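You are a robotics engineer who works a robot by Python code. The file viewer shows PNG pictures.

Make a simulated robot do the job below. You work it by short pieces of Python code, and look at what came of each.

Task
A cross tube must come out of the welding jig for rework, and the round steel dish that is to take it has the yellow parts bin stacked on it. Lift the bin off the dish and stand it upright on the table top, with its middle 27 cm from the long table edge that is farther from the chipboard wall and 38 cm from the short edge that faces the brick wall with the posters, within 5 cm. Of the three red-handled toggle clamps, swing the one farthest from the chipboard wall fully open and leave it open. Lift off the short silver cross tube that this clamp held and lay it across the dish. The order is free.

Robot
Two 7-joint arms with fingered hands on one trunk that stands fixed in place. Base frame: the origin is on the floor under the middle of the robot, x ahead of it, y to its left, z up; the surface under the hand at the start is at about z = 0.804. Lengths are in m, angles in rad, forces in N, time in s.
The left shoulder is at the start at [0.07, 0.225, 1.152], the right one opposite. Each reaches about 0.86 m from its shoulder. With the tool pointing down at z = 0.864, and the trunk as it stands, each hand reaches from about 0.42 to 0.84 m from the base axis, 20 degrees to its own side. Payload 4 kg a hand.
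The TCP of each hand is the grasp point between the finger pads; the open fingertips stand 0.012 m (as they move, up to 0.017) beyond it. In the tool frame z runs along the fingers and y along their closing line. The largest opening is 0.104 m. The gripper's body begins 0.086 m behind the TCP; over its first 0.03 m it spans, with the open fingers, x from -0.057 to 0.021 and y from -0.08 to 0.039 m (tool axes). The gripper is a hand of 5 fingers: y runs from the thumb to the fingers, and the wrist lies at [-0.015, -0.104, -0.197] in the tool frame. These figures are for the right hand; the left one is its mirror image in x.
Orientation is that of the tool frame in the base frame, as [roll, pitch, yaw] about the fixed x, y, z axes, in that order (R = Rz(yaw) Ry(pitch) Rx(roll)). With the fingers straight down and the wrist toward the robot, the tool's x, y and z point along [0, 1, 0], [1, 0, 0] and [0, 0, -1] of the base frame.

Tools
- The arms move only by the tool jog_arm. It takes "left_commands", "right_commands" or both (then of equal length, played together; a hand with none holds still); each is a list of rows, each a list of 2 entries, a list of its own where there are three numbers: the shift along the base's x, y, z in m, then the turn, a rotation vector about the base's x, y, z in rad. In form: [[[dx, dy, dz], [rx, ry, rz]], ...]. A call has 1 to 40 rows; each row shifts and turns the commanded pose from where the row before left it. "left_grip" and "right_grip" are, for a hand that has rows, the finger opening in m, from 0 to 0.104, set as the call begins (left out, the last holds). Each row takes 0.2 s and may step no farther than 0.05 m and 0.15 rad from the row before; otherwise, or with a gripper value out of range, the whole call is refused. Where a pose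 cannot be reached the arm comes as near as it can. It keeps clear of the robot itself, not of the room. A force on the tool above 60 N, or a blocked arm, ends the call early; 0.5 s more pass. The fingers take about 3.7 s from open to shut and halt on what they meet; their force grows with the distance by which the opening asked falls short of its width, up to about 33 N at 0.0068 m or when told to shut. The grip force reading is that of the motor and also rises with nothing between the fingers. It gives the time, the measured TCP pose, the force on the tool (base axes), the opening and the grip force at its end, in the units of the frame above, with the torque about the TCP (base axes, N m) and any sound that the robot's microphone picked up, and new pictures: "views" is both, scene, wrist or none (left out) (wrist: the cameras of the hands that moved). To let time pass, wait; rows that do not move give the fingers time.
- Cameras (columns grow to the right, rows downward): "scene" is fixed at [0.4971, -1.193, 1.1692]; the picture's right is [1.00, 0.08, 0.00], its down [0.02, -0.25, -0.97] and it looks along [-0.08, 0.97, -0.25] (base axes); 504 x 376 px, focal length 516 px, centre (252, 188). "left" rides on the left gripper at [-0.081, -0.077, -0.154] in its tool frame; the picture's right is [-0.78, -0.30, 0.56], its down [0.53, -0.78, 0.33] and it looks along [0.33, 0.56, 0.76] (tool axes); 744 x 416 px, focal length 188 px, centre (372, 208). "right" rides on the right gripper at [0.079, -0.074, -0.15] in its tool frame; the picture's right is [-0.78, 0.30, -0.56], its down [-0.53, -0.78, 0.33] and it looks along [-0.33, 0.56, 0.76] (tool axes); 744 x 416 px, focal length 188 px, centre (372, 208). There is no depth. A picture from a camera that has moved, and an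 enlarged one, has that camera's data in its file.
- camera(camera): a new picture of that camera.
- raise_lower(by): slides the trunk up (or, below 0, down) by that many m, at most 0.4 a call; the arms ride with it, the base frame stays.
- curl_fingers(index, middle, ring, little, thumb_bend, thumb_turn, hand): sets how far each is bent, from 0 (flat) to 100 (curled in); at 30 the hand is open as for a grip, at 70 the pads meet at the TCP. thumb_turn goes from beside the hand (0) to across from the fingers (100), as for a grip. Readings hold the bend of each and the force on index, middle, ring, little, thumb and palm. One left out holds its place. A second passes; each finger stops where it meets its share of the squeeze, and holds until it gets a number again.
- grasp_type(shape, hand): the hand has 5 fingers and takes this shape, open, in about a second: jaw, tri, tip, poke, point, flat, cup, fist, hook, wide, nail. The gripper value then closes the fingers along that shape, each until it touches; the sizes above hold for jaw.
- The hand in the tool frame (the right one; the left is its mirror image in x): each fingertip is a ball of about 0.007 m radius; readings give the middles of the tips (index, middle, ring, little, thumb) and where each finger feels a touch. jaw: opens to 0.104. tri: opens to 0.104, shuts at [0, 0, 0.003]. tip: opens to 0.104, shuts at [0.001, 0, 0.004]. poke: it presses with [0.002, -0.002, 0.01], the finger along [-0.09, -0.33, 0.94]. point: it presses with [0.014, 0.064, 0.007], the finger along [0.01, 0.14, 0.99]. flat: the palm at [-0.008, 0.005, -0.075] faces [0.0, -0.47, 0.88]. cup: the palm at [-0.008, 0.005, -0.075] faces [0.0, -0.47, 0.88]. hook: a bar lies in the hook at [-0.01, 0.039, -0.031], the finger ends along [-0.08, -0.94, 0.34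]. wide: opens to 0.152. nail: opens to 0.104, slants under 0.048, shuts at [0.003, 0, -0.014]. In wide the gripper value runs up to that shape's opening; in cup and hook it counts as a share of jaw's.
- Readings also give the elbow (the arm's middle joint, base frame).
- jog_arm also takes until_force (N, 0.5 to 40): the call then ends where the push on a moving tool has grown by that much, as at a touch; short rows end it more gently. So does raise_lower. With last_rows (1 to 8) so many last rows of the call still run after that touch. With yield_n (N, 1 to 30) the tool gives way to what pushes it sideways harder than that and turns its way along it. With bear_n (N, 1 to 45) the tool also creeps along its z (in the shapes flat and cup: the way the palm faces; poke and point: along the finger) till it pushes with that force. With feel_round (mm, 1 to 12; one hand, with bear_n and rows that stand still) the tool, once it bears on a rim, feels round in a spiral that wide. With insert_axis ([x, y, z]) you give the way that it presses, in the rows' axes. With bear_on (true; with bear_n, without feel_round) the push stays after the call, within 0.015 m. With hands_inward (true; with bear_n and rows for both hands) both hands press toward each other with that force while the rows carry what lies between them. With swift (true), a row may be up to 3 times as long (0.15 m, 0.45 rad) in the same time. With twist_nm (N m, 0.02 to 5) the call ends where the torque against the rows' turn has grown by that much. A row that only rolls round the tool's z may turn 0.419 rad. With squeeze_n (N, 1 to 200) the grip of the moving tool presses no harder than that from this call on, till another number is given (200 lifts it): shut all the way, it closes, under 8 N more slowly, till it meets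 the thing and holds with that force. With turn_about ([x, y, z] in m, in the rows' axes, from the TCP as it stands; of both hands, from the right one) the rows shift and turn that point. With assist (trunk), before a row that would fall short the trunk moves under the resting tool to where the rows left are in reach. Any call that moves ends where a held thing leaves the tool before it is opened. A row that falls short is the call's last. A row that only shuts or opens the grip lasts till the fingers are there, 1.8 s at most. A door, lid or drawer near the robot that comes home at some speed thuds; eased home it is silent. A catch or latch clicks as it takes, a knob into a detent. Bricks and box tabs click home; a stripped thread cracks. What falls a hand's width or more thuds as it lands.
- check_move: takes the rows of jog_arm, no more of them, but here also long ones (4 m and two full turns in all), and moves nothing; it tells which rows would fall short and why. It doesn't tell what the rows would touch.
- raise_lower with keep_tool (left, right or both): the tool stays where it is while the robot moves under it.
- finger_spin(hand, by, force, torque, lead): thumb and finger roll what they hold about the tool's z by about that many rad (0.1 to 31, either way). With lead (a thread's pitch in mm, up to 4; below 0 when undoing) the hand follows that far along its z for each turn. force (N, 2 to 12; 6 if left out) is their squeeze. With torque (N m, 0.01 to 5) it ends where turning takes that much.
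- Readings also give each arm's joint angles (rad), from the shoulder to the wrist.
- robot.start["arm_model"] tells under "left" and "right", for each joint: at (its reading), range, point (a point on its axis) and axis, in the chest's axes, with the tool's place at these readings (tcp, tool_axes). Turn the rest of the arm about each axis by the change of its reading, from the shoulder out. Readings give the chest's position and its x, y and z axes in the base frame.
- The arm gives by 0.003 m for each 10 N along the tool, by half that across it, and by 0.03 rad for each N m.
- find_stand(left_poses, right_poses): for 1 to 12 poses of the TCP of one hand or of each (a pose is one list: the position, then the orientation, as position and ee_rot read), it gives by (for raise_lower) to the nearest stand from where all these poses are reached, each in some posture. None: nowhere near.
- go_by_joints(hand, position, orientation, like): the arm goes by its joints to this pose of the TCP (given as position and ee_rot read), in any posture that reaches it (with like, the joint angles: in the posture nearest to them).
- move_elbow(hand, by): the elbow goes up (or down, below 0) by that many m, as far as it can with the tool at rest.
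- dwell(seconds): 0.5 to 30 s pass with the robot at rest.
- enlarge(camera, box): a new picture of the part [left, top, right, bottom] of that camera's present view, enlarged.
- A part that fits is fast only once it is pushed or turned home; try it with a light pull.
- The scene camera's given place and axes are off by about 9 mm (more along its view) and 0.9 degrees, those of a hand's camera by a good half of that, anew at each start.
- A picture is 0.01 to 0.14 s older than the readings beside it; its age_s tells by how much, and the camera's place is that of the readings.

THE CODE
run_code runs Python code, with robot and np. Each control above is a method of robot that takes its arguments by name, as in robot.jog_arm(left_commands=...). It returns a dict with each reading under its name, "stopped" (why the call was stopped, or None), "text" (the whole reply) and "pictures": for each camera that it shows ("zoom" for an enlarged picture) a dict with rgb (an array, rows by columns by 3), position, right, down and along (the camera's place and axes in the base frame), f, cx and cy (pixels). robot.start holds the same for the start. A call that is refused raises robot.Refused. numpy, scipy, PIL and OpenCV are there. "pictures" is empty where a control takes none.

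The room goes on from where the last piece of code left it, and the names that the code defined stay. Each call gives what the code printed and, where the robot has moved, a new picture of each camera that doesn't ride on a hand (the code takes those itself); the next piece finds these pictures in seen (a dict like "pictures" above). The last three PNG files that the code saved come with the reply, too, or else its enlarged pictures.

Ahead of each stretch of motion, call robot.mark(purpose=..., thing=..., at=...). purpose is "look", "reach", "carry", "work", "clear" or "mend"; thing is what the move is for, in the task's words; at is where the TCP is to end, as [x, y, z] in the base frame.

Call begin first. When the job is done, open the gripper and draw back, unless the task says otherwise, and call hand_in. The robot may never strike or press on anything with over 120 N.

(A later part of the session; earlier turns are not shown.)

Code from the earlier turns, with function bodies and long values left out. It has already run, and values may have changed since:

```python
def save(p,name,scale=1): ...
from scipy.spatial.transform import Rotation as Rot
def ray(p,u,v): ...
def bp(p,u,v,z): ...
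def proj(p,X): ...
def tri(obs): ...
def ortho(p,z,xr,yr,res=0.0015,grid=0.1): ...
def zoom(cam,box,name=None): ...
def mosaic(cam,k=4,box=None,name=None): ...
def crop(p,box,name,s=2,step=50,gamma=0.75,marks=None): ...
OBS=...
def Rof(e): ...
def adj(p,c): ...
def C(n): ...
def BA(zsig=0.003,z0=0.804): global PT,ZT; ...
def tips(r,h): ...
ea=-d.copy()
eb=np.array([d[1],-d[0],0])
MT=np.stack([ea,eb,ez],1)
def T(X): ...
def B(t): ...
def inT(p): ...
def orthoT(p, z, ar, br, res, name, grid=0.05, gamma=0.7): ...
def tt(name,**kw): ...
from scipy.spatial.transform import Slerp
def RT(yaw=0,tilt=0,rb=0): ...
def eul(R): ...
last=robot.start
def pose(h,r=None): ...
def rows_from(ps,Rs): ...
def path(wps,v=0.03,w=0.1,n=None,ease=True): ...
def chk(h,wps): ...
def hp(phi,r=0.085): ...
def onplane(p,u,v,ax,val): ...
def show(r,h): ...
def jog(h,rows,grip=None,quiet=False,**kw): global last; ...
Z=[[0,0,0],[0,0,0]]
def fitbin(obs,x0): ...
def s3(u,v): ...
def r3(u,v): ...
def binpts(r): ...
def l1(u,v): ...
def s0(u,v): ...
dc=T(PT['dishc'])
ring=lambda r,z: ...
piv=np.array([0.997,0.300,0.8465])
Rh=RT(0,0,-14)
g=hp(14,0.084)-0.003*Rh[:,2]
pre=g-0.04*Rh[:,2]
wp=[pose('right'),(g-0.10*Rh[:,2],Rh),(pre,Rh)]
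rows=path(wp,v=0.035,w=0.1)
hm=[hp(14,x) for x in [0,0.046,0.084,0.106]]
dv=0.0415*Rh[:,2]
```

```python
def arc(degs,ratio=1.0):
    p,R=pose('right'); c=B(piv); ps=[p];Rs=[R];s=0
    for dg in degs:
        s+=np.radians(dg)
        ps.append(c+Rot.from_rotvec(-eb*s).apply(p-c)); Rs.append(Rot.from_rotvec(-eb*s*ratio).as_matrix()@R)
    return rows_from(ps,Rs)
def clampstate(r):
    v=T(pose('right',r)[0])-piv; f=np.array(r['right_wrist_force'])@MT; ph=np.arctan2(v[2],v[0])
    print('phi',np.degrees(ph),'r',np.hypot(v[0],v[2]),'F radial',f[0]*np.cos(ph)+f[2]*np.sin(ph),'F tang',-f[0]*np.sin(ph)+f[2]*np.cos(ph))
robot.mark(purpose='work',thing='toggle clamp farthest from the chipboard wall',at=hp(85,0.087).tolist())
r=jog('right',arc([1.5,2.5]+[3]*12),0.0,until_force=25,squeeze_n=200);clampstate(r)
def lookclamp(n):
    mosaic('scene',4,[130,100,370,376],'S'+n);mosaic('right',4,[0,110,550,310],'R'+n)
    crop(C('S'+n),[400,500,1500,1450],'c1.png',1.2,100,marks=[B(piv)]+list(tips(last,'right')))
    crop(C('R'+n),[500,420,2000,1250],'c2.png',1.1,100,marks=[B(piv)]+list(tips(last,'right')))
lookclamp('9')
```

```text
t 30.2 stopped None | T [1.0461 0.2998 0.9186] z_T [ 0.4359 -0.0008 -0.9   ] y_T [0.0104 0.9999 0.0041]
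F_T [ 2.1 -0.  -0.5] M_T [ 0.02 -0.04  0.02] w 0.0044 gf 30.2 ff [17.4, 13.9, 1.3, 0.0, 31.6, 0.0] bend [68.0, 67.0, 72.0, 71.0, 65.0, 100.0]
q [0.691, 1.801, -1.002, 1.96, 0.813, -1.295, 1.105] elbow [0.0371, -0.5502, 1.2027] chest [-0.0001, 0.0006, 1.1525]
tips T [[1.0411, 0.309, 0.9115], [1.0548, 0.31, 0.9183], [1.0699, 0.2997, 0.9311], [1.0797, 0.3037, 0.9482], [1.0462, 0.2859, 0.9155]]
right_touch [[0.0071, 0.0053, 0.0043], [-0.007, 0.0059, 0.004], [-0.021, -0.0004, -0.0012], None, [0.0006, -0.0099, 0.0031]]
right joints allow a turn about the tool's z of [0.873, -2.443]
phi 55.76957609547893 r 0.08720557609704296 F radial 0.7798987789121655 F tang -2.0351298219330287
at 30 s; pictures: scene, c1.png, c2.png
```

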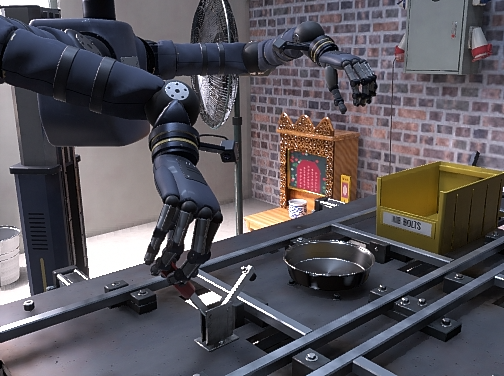

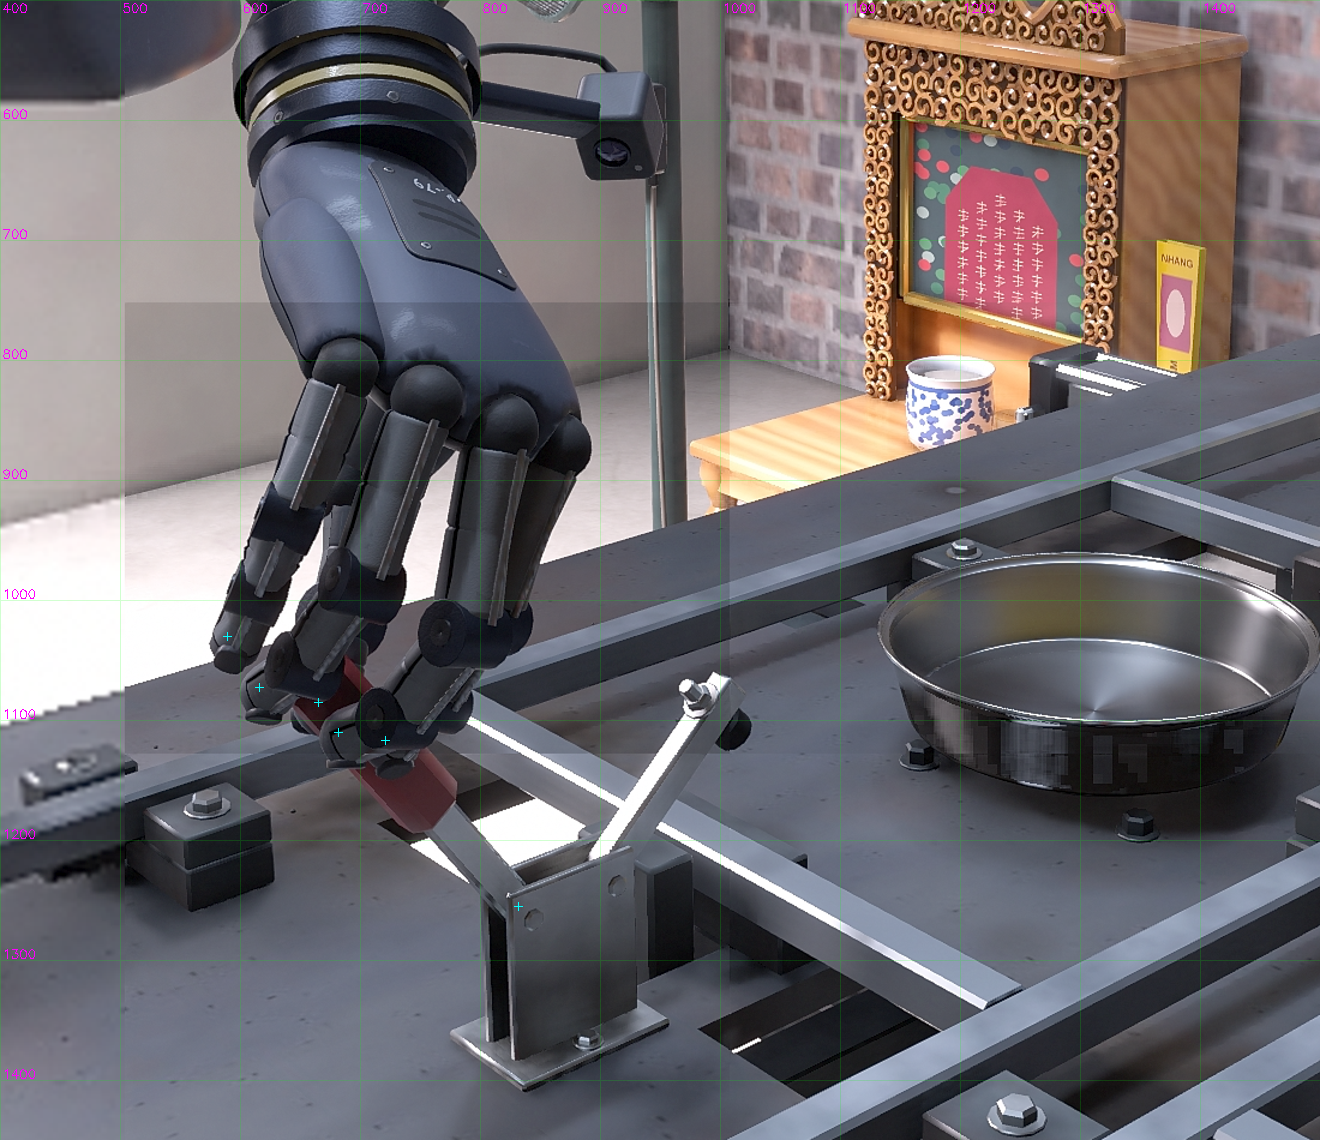

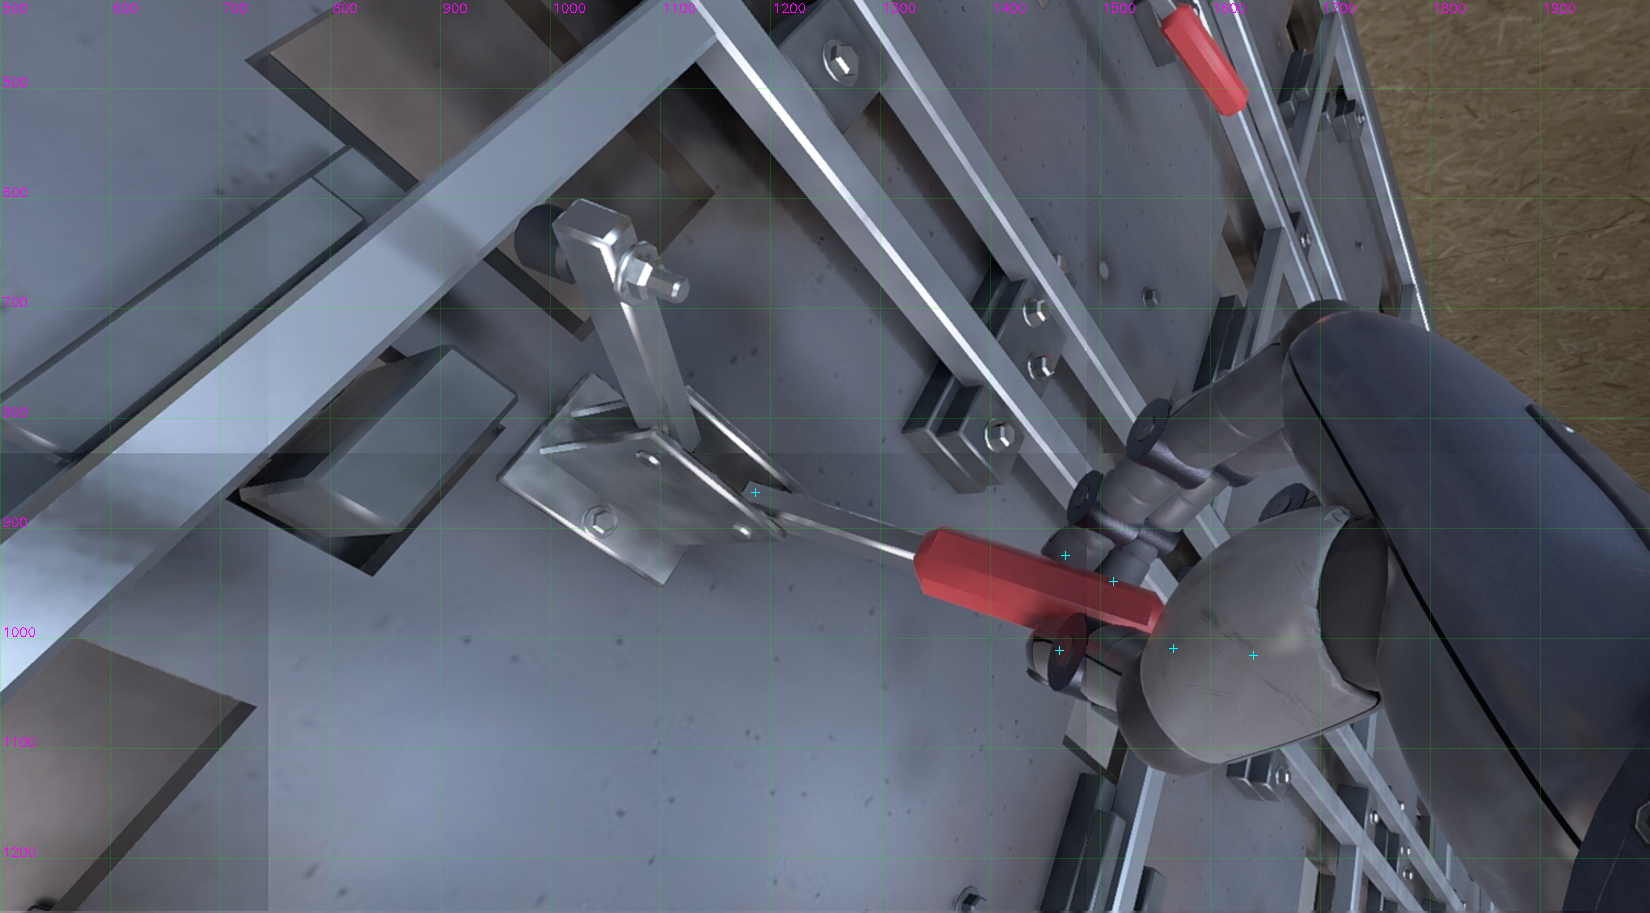

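```python
r=jog('right',arc([2]+[3]*6+[2]*9),until_force=8);clampstate(r)
lookclamp('10')
```

```text
t 32.6 stopped stopped in row 9 (right hand): the force on the tool changed by as much as was asked; the commanded pose now lies on the row's line, as far along as the tool got | T [1.0205 0.2995 0.9307] z_T [ 0.7386 -0.0026 -0.6741] y_T [0.0075 1.     0.0044]
F_T [ 4.2  1.2 -2.1] M_T [0.06 0.01 0.04] w 0.0037 gf 33.0 ff [18.7, 12.1, 2.2, 0.0, 30.1, 0.1] bend [68.0, 67.0, 72.0, 71.0, 65.0, 100.0]
q [0.684, 1.487, -0.887, 1.916, 0.515, -1.819, 0.874] elbow [0.1054, -0.552, 1.1263] chest [-0.0001, -0.0009, 1.1524]
tips T [[1.0203, 0.3101, 0.9246], [1.0316, 0.3094, 0.9363], [1.0379, 0.3, 0.952], [1.0408, 0.3035, 0.9706], [1.0223, 0.2852, 0.9292]]
right_touch [[0.0055, 0.0066, 0.0043], [-0.011, 0.0062, 0.0047], [-0.0215, 0.0008, 0.0014], None, [0.0002, -0.0085, 0.0019]]
right joints allow a turn about the tool's z of [0.349, -2.793]
stopped in row 9 (right hand) the force on the tool changed by as much as was asked; the commanded pose now lies on the row's line, as far along as the tool got
phi 74.38791929835394 r 0.08742548963760534 F radial -0.8994373517934715 F tang -4.584324300867143
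at 33 s; pictures: scene, c1.png, c2.png
```

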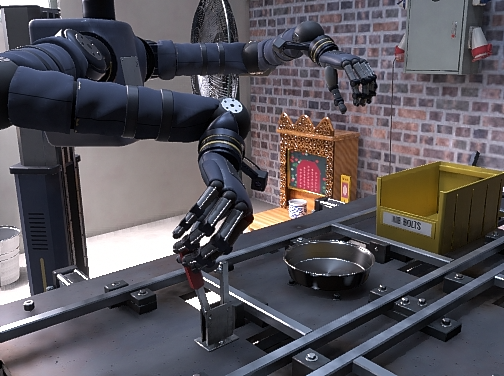

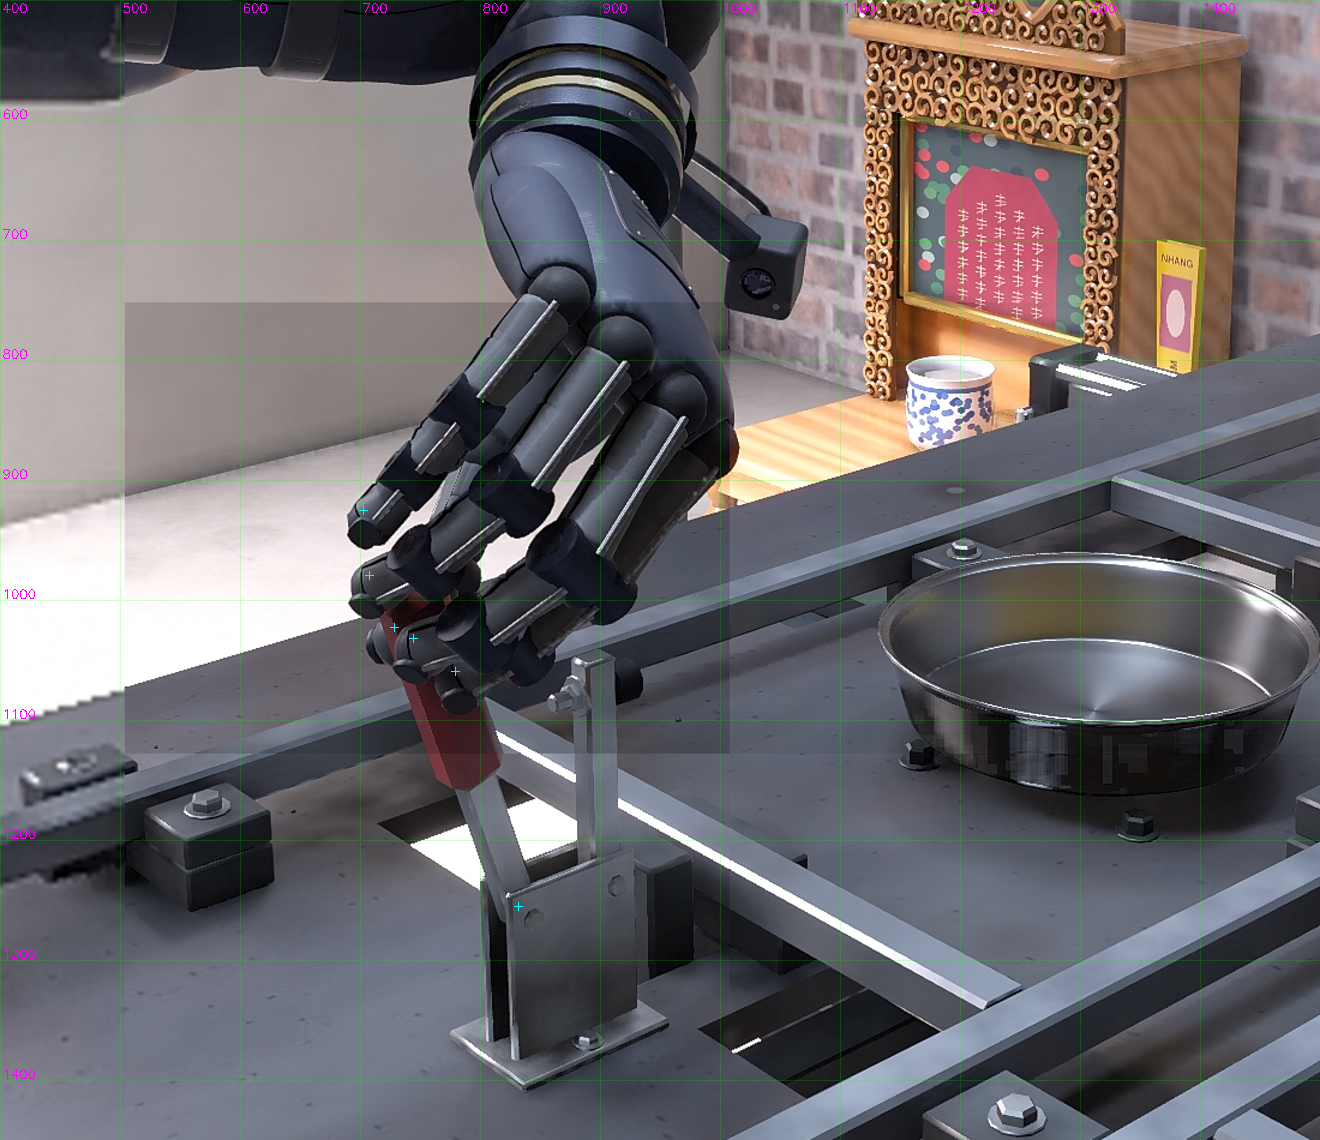

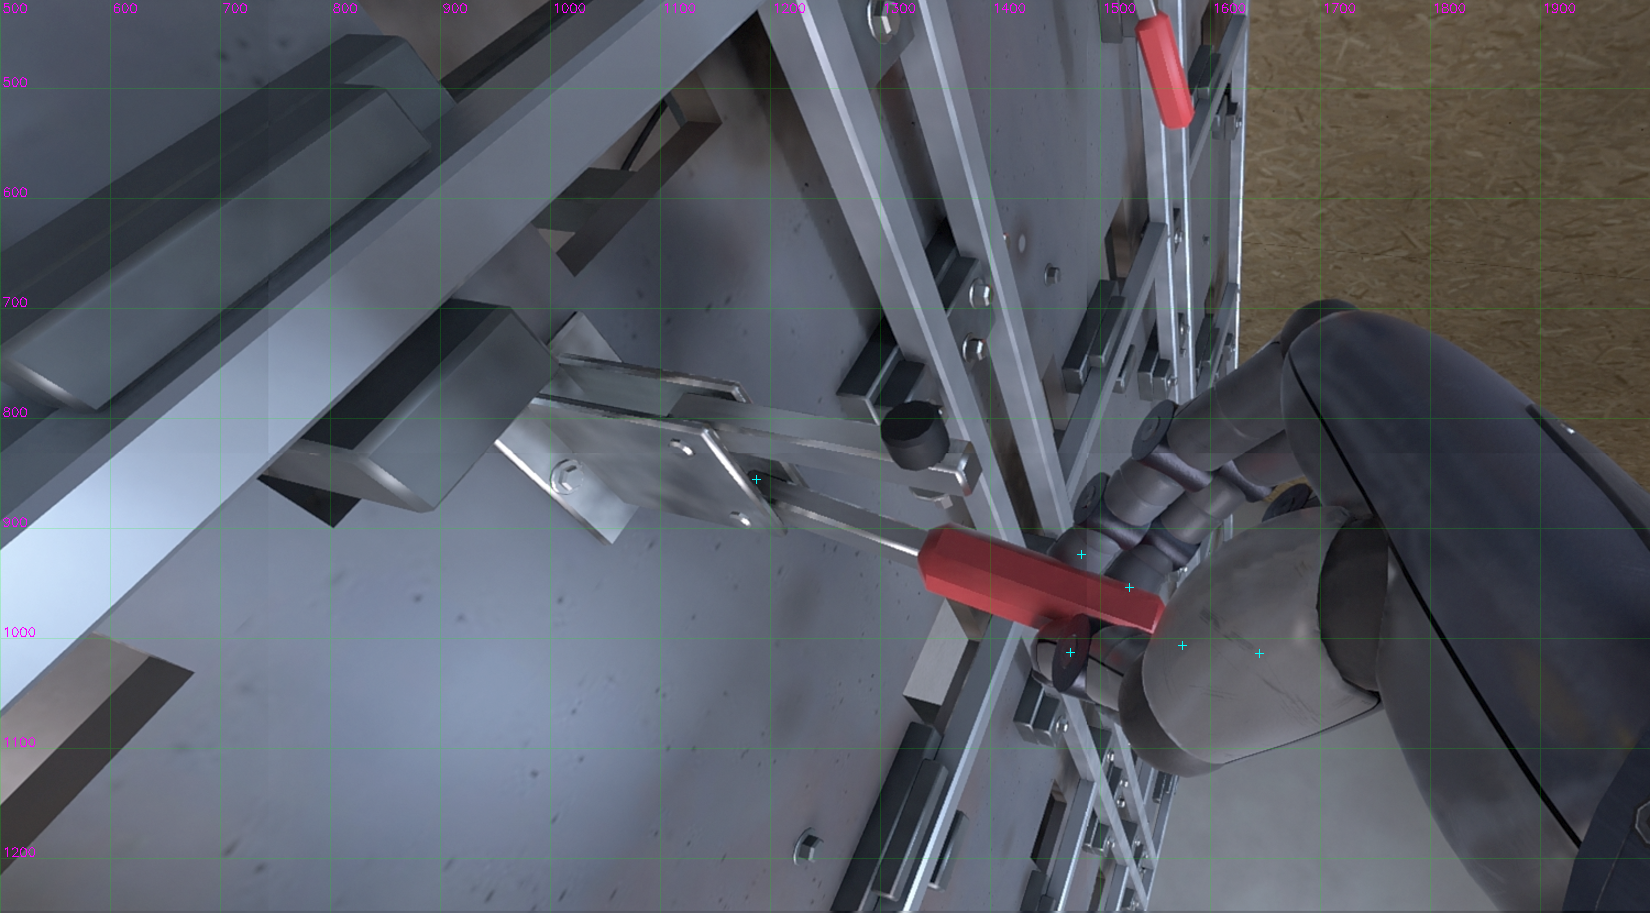

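```python
robot.mark(purpose='clear',thing='toggle clamp handle',at=pose('right')[0].tolist())
last=robot.grasp_type(shape='tri',hand='right');show(last,'right');print(last['right_fingertips'])
lookclamp('11')
```

```text
t 33.5 stopped None | T [1.0173 0.2984 0.9305] z_T [ 0.7386 -0.0026 -0.6741] y_T [0.0075 1.     0.0044]
F_T [ 0.3 -0.1 -0.2] M_T [ 0.02  0.01 -0.01] w 0.0983 gf 0.1 ff [0.0, 0.0, 0.0, 0.0, 0.1, 0.1] bend [33.0, 34.0, 93.0, 94.0, 33.0, 100.0]
q [0.688, 1.482, -0.885, 1.916, 0.515, -1.824, 0.873] elbow [0.11, -0.5526, 1.1246] chest [-0.0004, -0.0007, 1.1525]
tips T [[1.0148, 0.3521, 0.9215], [1.0278, 0.3518, 0.9343], [0.9957, 0.2889, 0.9844], [0.9987, 0.2891, 0.9964], [1.0194, 0.2441, 0.9278]]
[[0.0088, 0.0536, 0.004], [-0.0094, 0.0535, 0.005], [-0.0253, -0.0094, -0.0523], [-0.0362, -0.0092, -0.0582], [0.0002, -0.0543, 0.0035]]
at 34 s; pictures: scene, c1.png, c2.png
```

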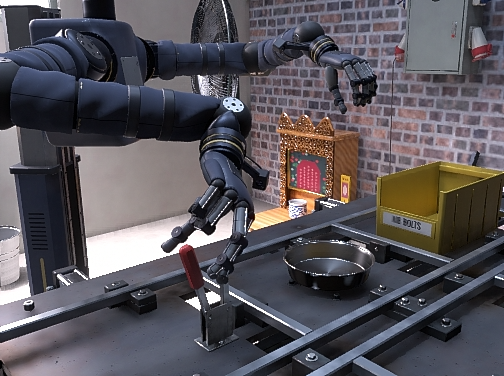

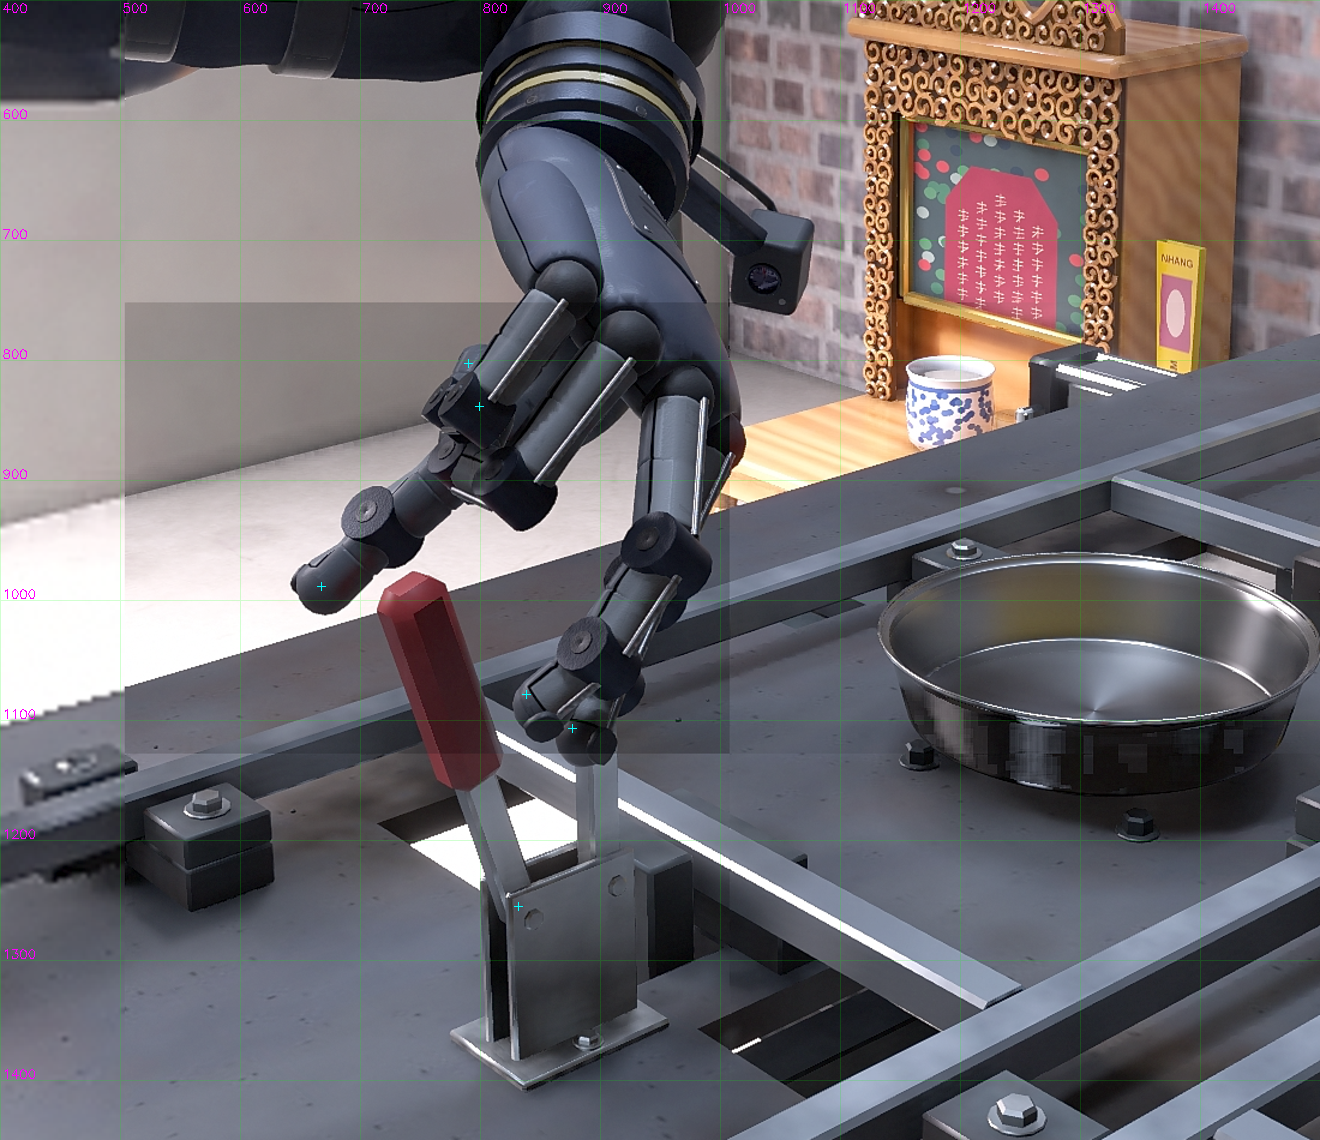

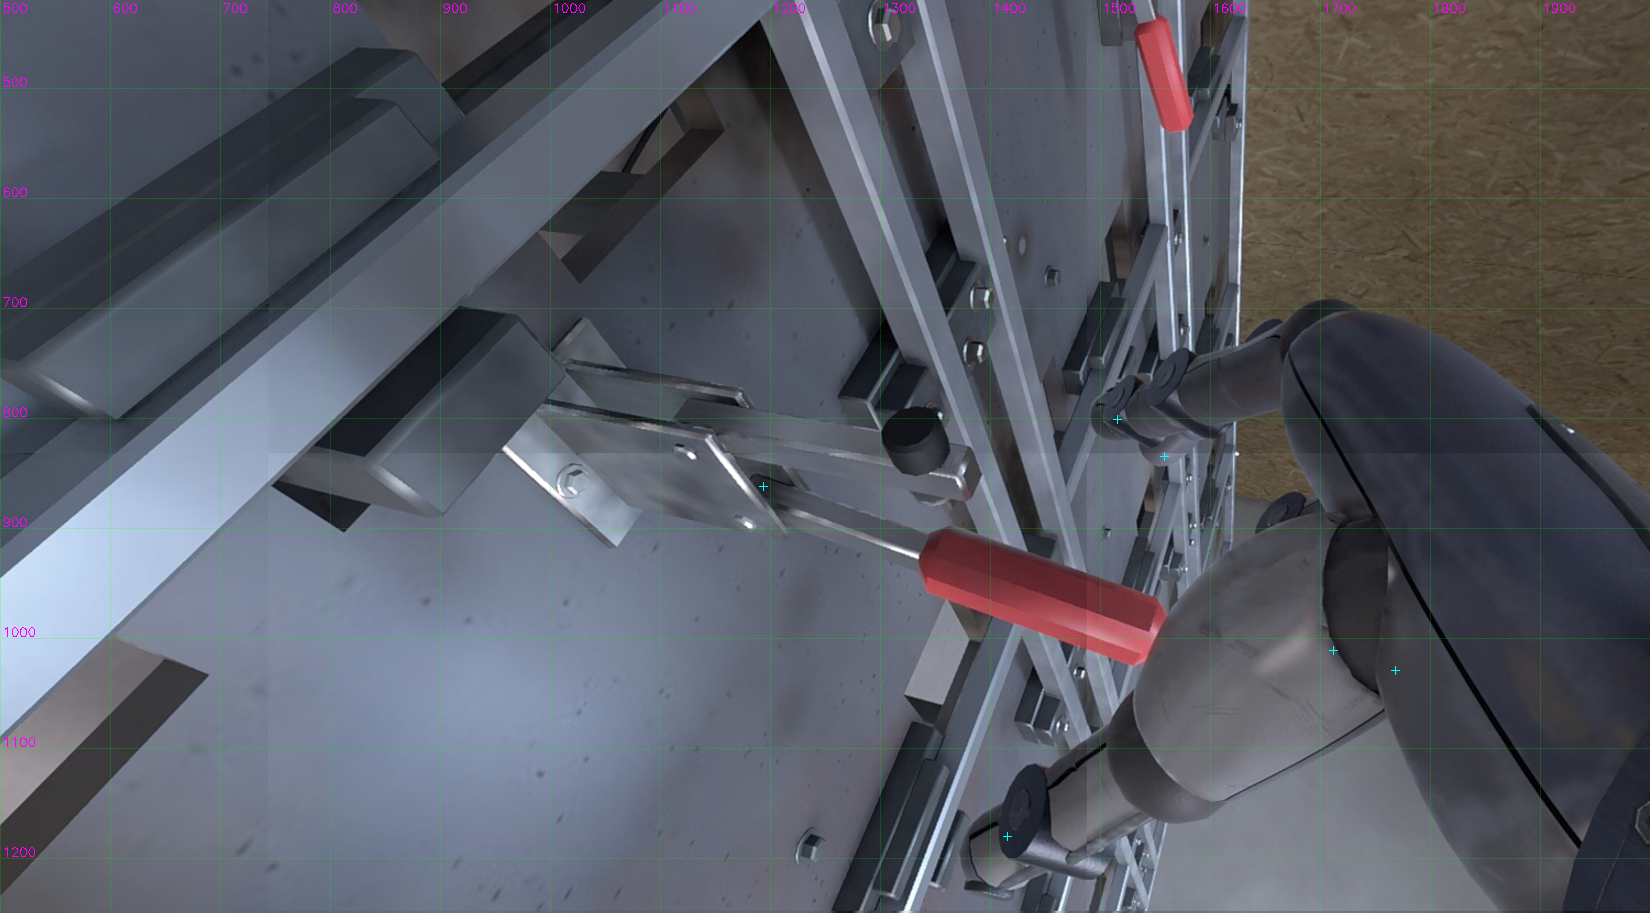

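```python
Rt=RT(90)
pr,Rr_=pose('right')
def mid(Ra,Rb_,t): return Slerp([0,1],Rot.from_matrix([Ra,Rb_]))(t).as_matrix()
tg=np.array([0.9147,0.219,0.8285])
wp=[(pr,Rr_),(B([0.985,0.298,0.965]),mid(Rr_,Rt,0.12)),(B([0.92,0.235,0.95]),mid(Rr_,Rt,0.72)),(B(tg+[0,0,0.07]),Rt),(B(tg+[0,0,0.035]),Rt)]
rows=path(wp,v=0.028,w=0.115);print(len(rows),max(np.linalg.norm(x[1]) for x in rows))
print(robot.check_move(right_commands=rows+[[[0,0,-0.035],[0,0,0]],[[0,0,0.06],[0,0,0]],[(-0.18*ea).tolist(),[0,0,0]],[[0,0,-0.03],[0,0,0]]])['text'])
obst=np.vstack([[T(hp(74,x)) for x in np.linspace(0,0.106,15)],np.linspace([0.97,0.3,0.81],[0.972,0.3,0.91],12),[[0.957,0.3,0.902],[0.985,0.3,0.902]]])
def handpts(w):
    h=w/2+0.007
    segs=[([0.009,h,0.004],[0.012,max(h,0.04),-0.04]),([-0.009,h,0.004],[-0.009,max(h+0.008,0.05),-0.04]),([0.012,0.04,-0.04],[0.012,0.025,-0.08]),([0,-h,0.004],[0,-h-0.01,-0.03]),([0,-h-0.01,-0.03],[0,-0.035,-0.09]),([-0.027,0.03,-0.03],[-0.025,-0.01,-0.05]),([-0.045,0.03,-0.04],[-0.04,-0.01,-0.055]),([-0.045,0.02,-0.08],[-0.04,-0.06,-0.14]),([0.079,-0.074,-0.15],[0.09,-0.09,-0.17])]
    return np.vstack([np.linspace(a,b,6) for a,b in segs])
p,R=pr.copy(),Rr_.copy()
for i,(dp,dr) in enumerate(rows):
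    p=p+dp;R=Rot.from_rotvec(dr).as_matrix()@R
    H=T(p+handpts(max(0.045,0.098-0.0056*i))@R.T)
    print(i,T(p),round(np.linalg.norm(H[:,None]-obst[None],axis=2).min(),3))
```

```text
19 0.11030826865399493
every row is in reach
right fingertips at the last pose, as now bent (base frame): [[0.548, -0.316, 0.854], [0.564, -0.326, 0.854], [0.528, -0.384, 0.911], [0.535, -0.391, 0.918], [0.475, -0.403, 0.857]]
0 [1.0106 0.2984 0.9386] 0.045
1 [0.9975 0.2983 0.955 ] 0.058
2 [0.9833 0.2979 0.965 ] 0.062
3 [0.973  0.2957 0.9648] 0.059
4 [0.9633 0.291  0.9642] 0.058
5 [0.9543 0.2844 0.9633] 0.057
6 [0.9462 0.2765 0.962 ] 0.059
7 [0.939  0.2678 0.9604] 0.062
8 [0.9328 0.2589 0.9585] 0.066
9 [0.9276 0.2503 0.9563] 0.071
10 [0.9236 0.2427 0.9538] 0.077
11 [0.9207 0.2366 0.951 ] 0.083
12 [0.9188 0.2318 0.9468] 0.088
13 [0.9171 0.2269 0.9383] 0.088
14 [0.9157 0.2226 0.9262] 0.086
15 [0.9149 0.2197 0.9111] 0.083
16 [0.9147 0.219  0.8934] 0.07
17 [0.9147 0.219  0.8742] 0.059
18 [0.9147 0.219  0.8635] 0.055
at 34 s; pictures: scene
```

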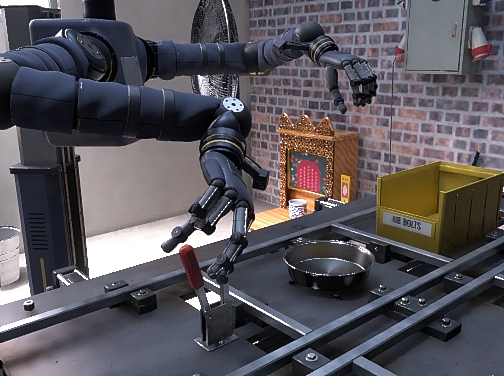

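```python
robot.mark(purpose='reach',thing='short silver cross tube',at=B(tg).tolist())
r=jog('right',rows,0.042)
def looktube(n,marks):
    mosaic('scene',4,[130,100,500,376],'S'+n);mosaic('right',4,[200,0,550,416],'R'+n)
    crop(C('S'+n),[450,650,1650,1450],'c1.png',1.3,100,marks=marks+list(tips(last,'right')))
    crop(C('R'+n),[800,420,2200,1500],'c2.png',1.1,100,marks=marks+list(tips(last,'right')))
tm=[B([a,b,0.8325]) for a in [0.9077,0.9217] for b in [0.1445,0.219,0.399]]+[PT['t_h3'],PT['t_h4'],PT['t_s6'],B([0.8957,0.2417,0.8292])]
looktube('12',tm)
```

```text
t 38.0 stopped None | T [0.9165 0.2197 0.863 ] z_T [-0.0026  0.008  -1.    ] y_T [-1.     -0.0038  0.0026]
F_T [ 0.6 -0.1 -0.4] M_T [ 0.01  0.01 -0.01] w 0.042 gf 0.2 ff [0.0, 0.0, 0.1, 0.1, 0.1, 0.0] bend [54.0, 54.0, 95.0, 96.0, 55.0, 100.0]
q [0.899, 1.758, -1.307, 1.754, 2.267, -0.777, -1.176] elbow [0.0406, -0.5548, 1.1841] chest [-0.0006, -0.0006, 1.1525]
tips T [[0.8888, 0.2105, 0.859], [0.8889, 0.2289, 0.8587], [0.9233, 0.2446, 0.9184], [0.9249, 0.2547, 0.9238], [0.9458, 0.2201, 0.8603]]
right joints allow a turn about the tool's z of [0.524, -2.443]
at 38 s; pictures: scene, c1.png, c2.png
```

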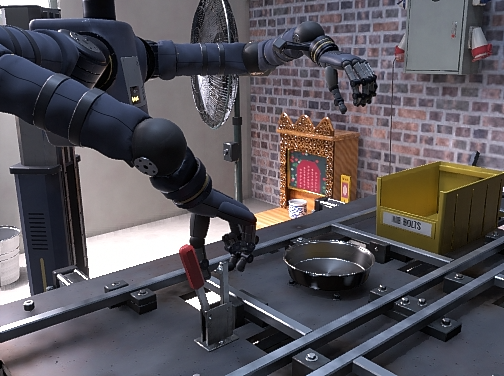

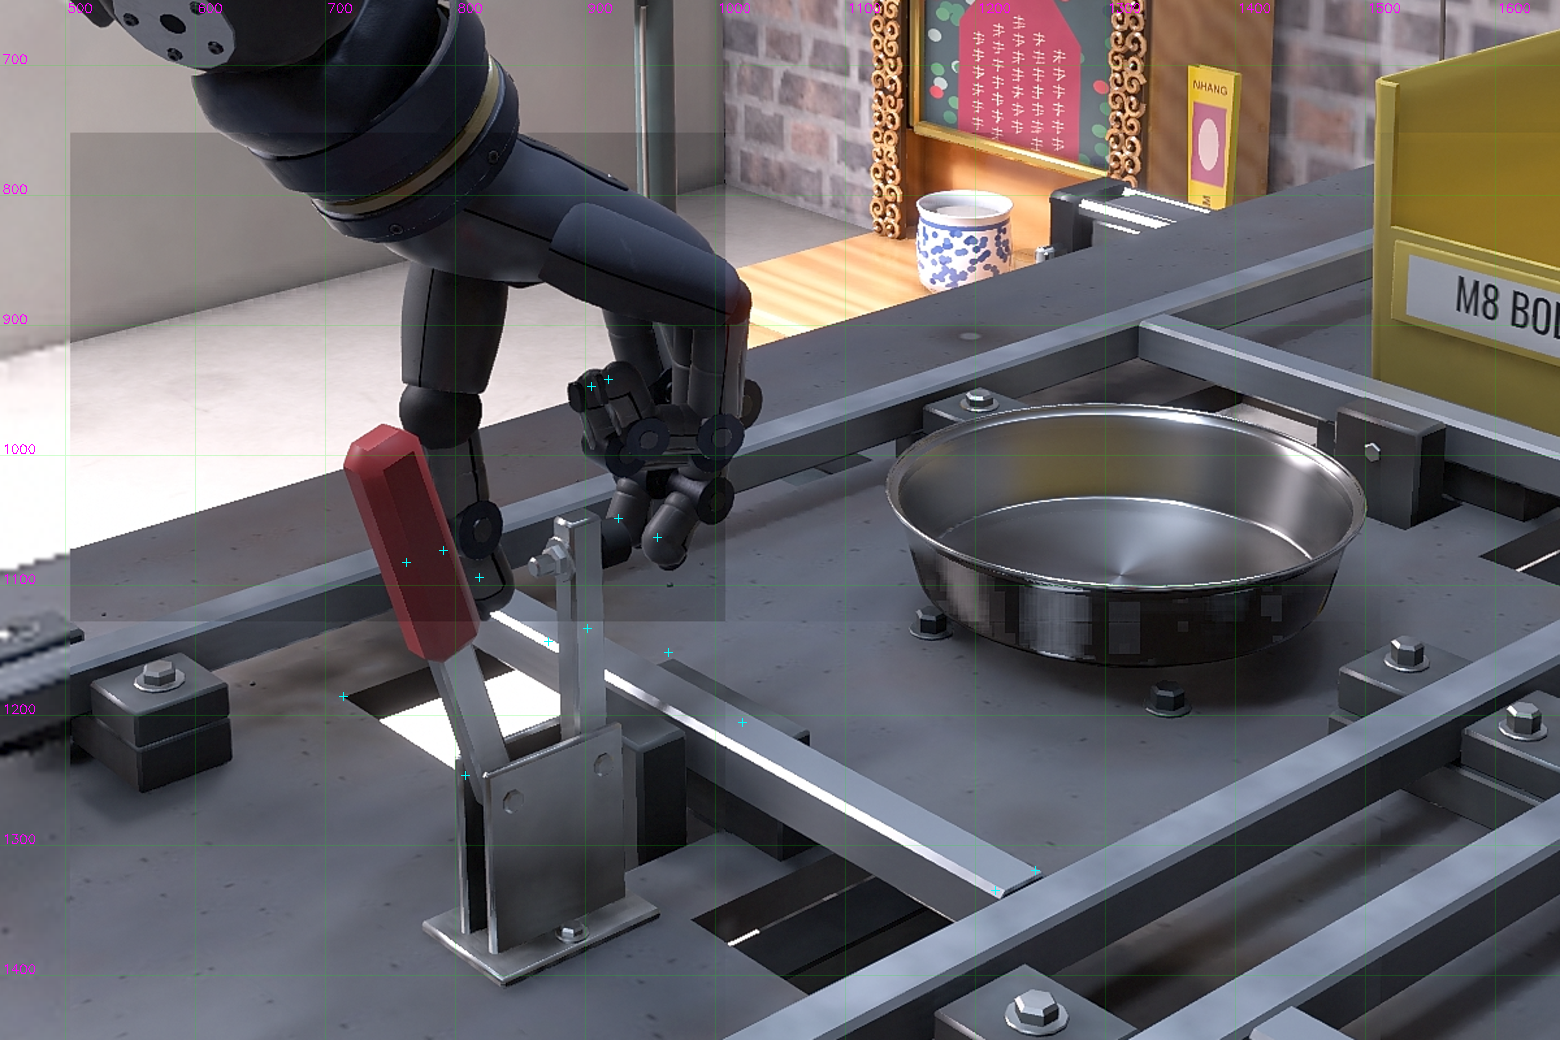

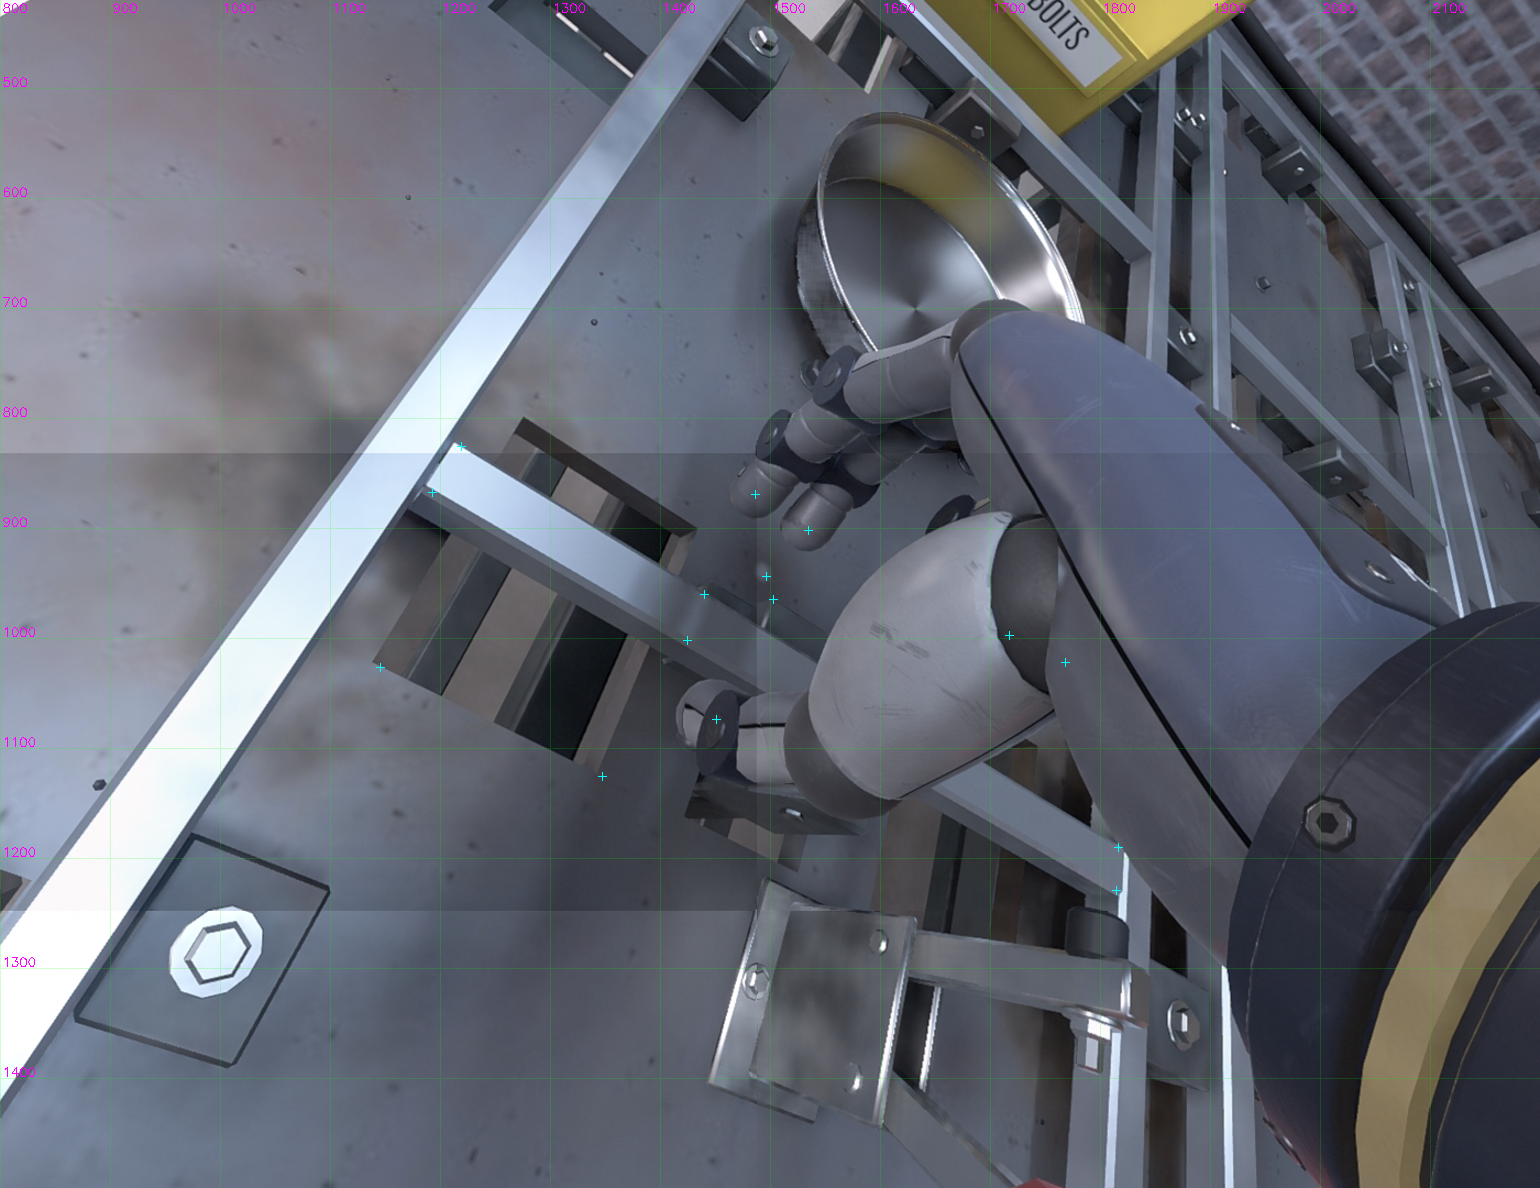

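```python
dv=MT@np.array([-0.0022,-0.0012,-0.034])
r=jog('right',[[(dv*k).tolist(),[0,0,0]] for k in [0.2,0.35,0.3,0.15]],0.03)
r=jog('right',[Z],0.0)
looktube('13',tm)
```

```text
t 39.3 stopped None | T [0.9133 0.2186 0.8296] z_T [-0.0026  0.008  -1.    ] y_T [-1.     -0.0038  0.0026]
F_T [-0.1 -0.8 -0.3] M_T [-0.01  0.01  0.01] w 0.0291 gf 0.1 ff [0.1, 0.0, 0.0, 0.0, 0.1, 0.0] bend [59.0, 59.0, 95.0, 96.0, 59.0, 100.0]
q [0.871, 1.712, -1.363, 1.723, 2.292, -0.707, -1.237] elbow [0.0523, -0.5566, 1.1724] chest [-0.0005, -0.0007, 1.1525]
tips T [[0.8914, 0.2102, 0.8251], [0.8916, 0.227, 0.8253], [0.9201, 0.2436, 0.885], [0.9213, 0.2545, 0.892], [0.9368, 0.2186, 0.8266]]
right joints allow a turn about the tool's z of [0.349, -2.443]
t 40.8 stopped None | T [0.9166 0.22   0.8298] z_T [-0.0004  0.009  -1.    ] y_T [-1.     -0.0028  0.0004]
F_T [3.5 2.  0.1] M_T [ 0.06 -0.01 -0.08] w 0.012 gf 33.4 ff [18.5, 10.7, 0.0, 0.0, 32.6, 0.0] bend [65.0, 67.0, 98.0, 99.0, 66.0, 100.0]
q [0.871, 1.712, -1.365, 1.721, 2.292, -0.705, -1.237] elbow [0.0509, -0.5547, 1.1724] chest [-0.0008, -0.001, 1.1524]
tips T [[0.9037, 0.208, 0.8257], [0.9036, 0.2299, 0.8282], [0.9235, 0.2446, 0.8899], [0.9245, 0.256, 0.8963], [0.9277, 0.2192, 0.8273]]
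left_mean force [-0.12, -0.13, 0.07]
right_mean force [-0.24, -0.58, 0.26]
right_touch [[0.0123, 0.0091, 0.0029], [-0.0104, 0.0094, 0.0018], None, None, [0.0004, -0.0074, 0.0019]]
right joints allow a turn about the tool's z of [0.349, -2.443]
at 41 s; pictures: scene, c1.png, c2.png
```

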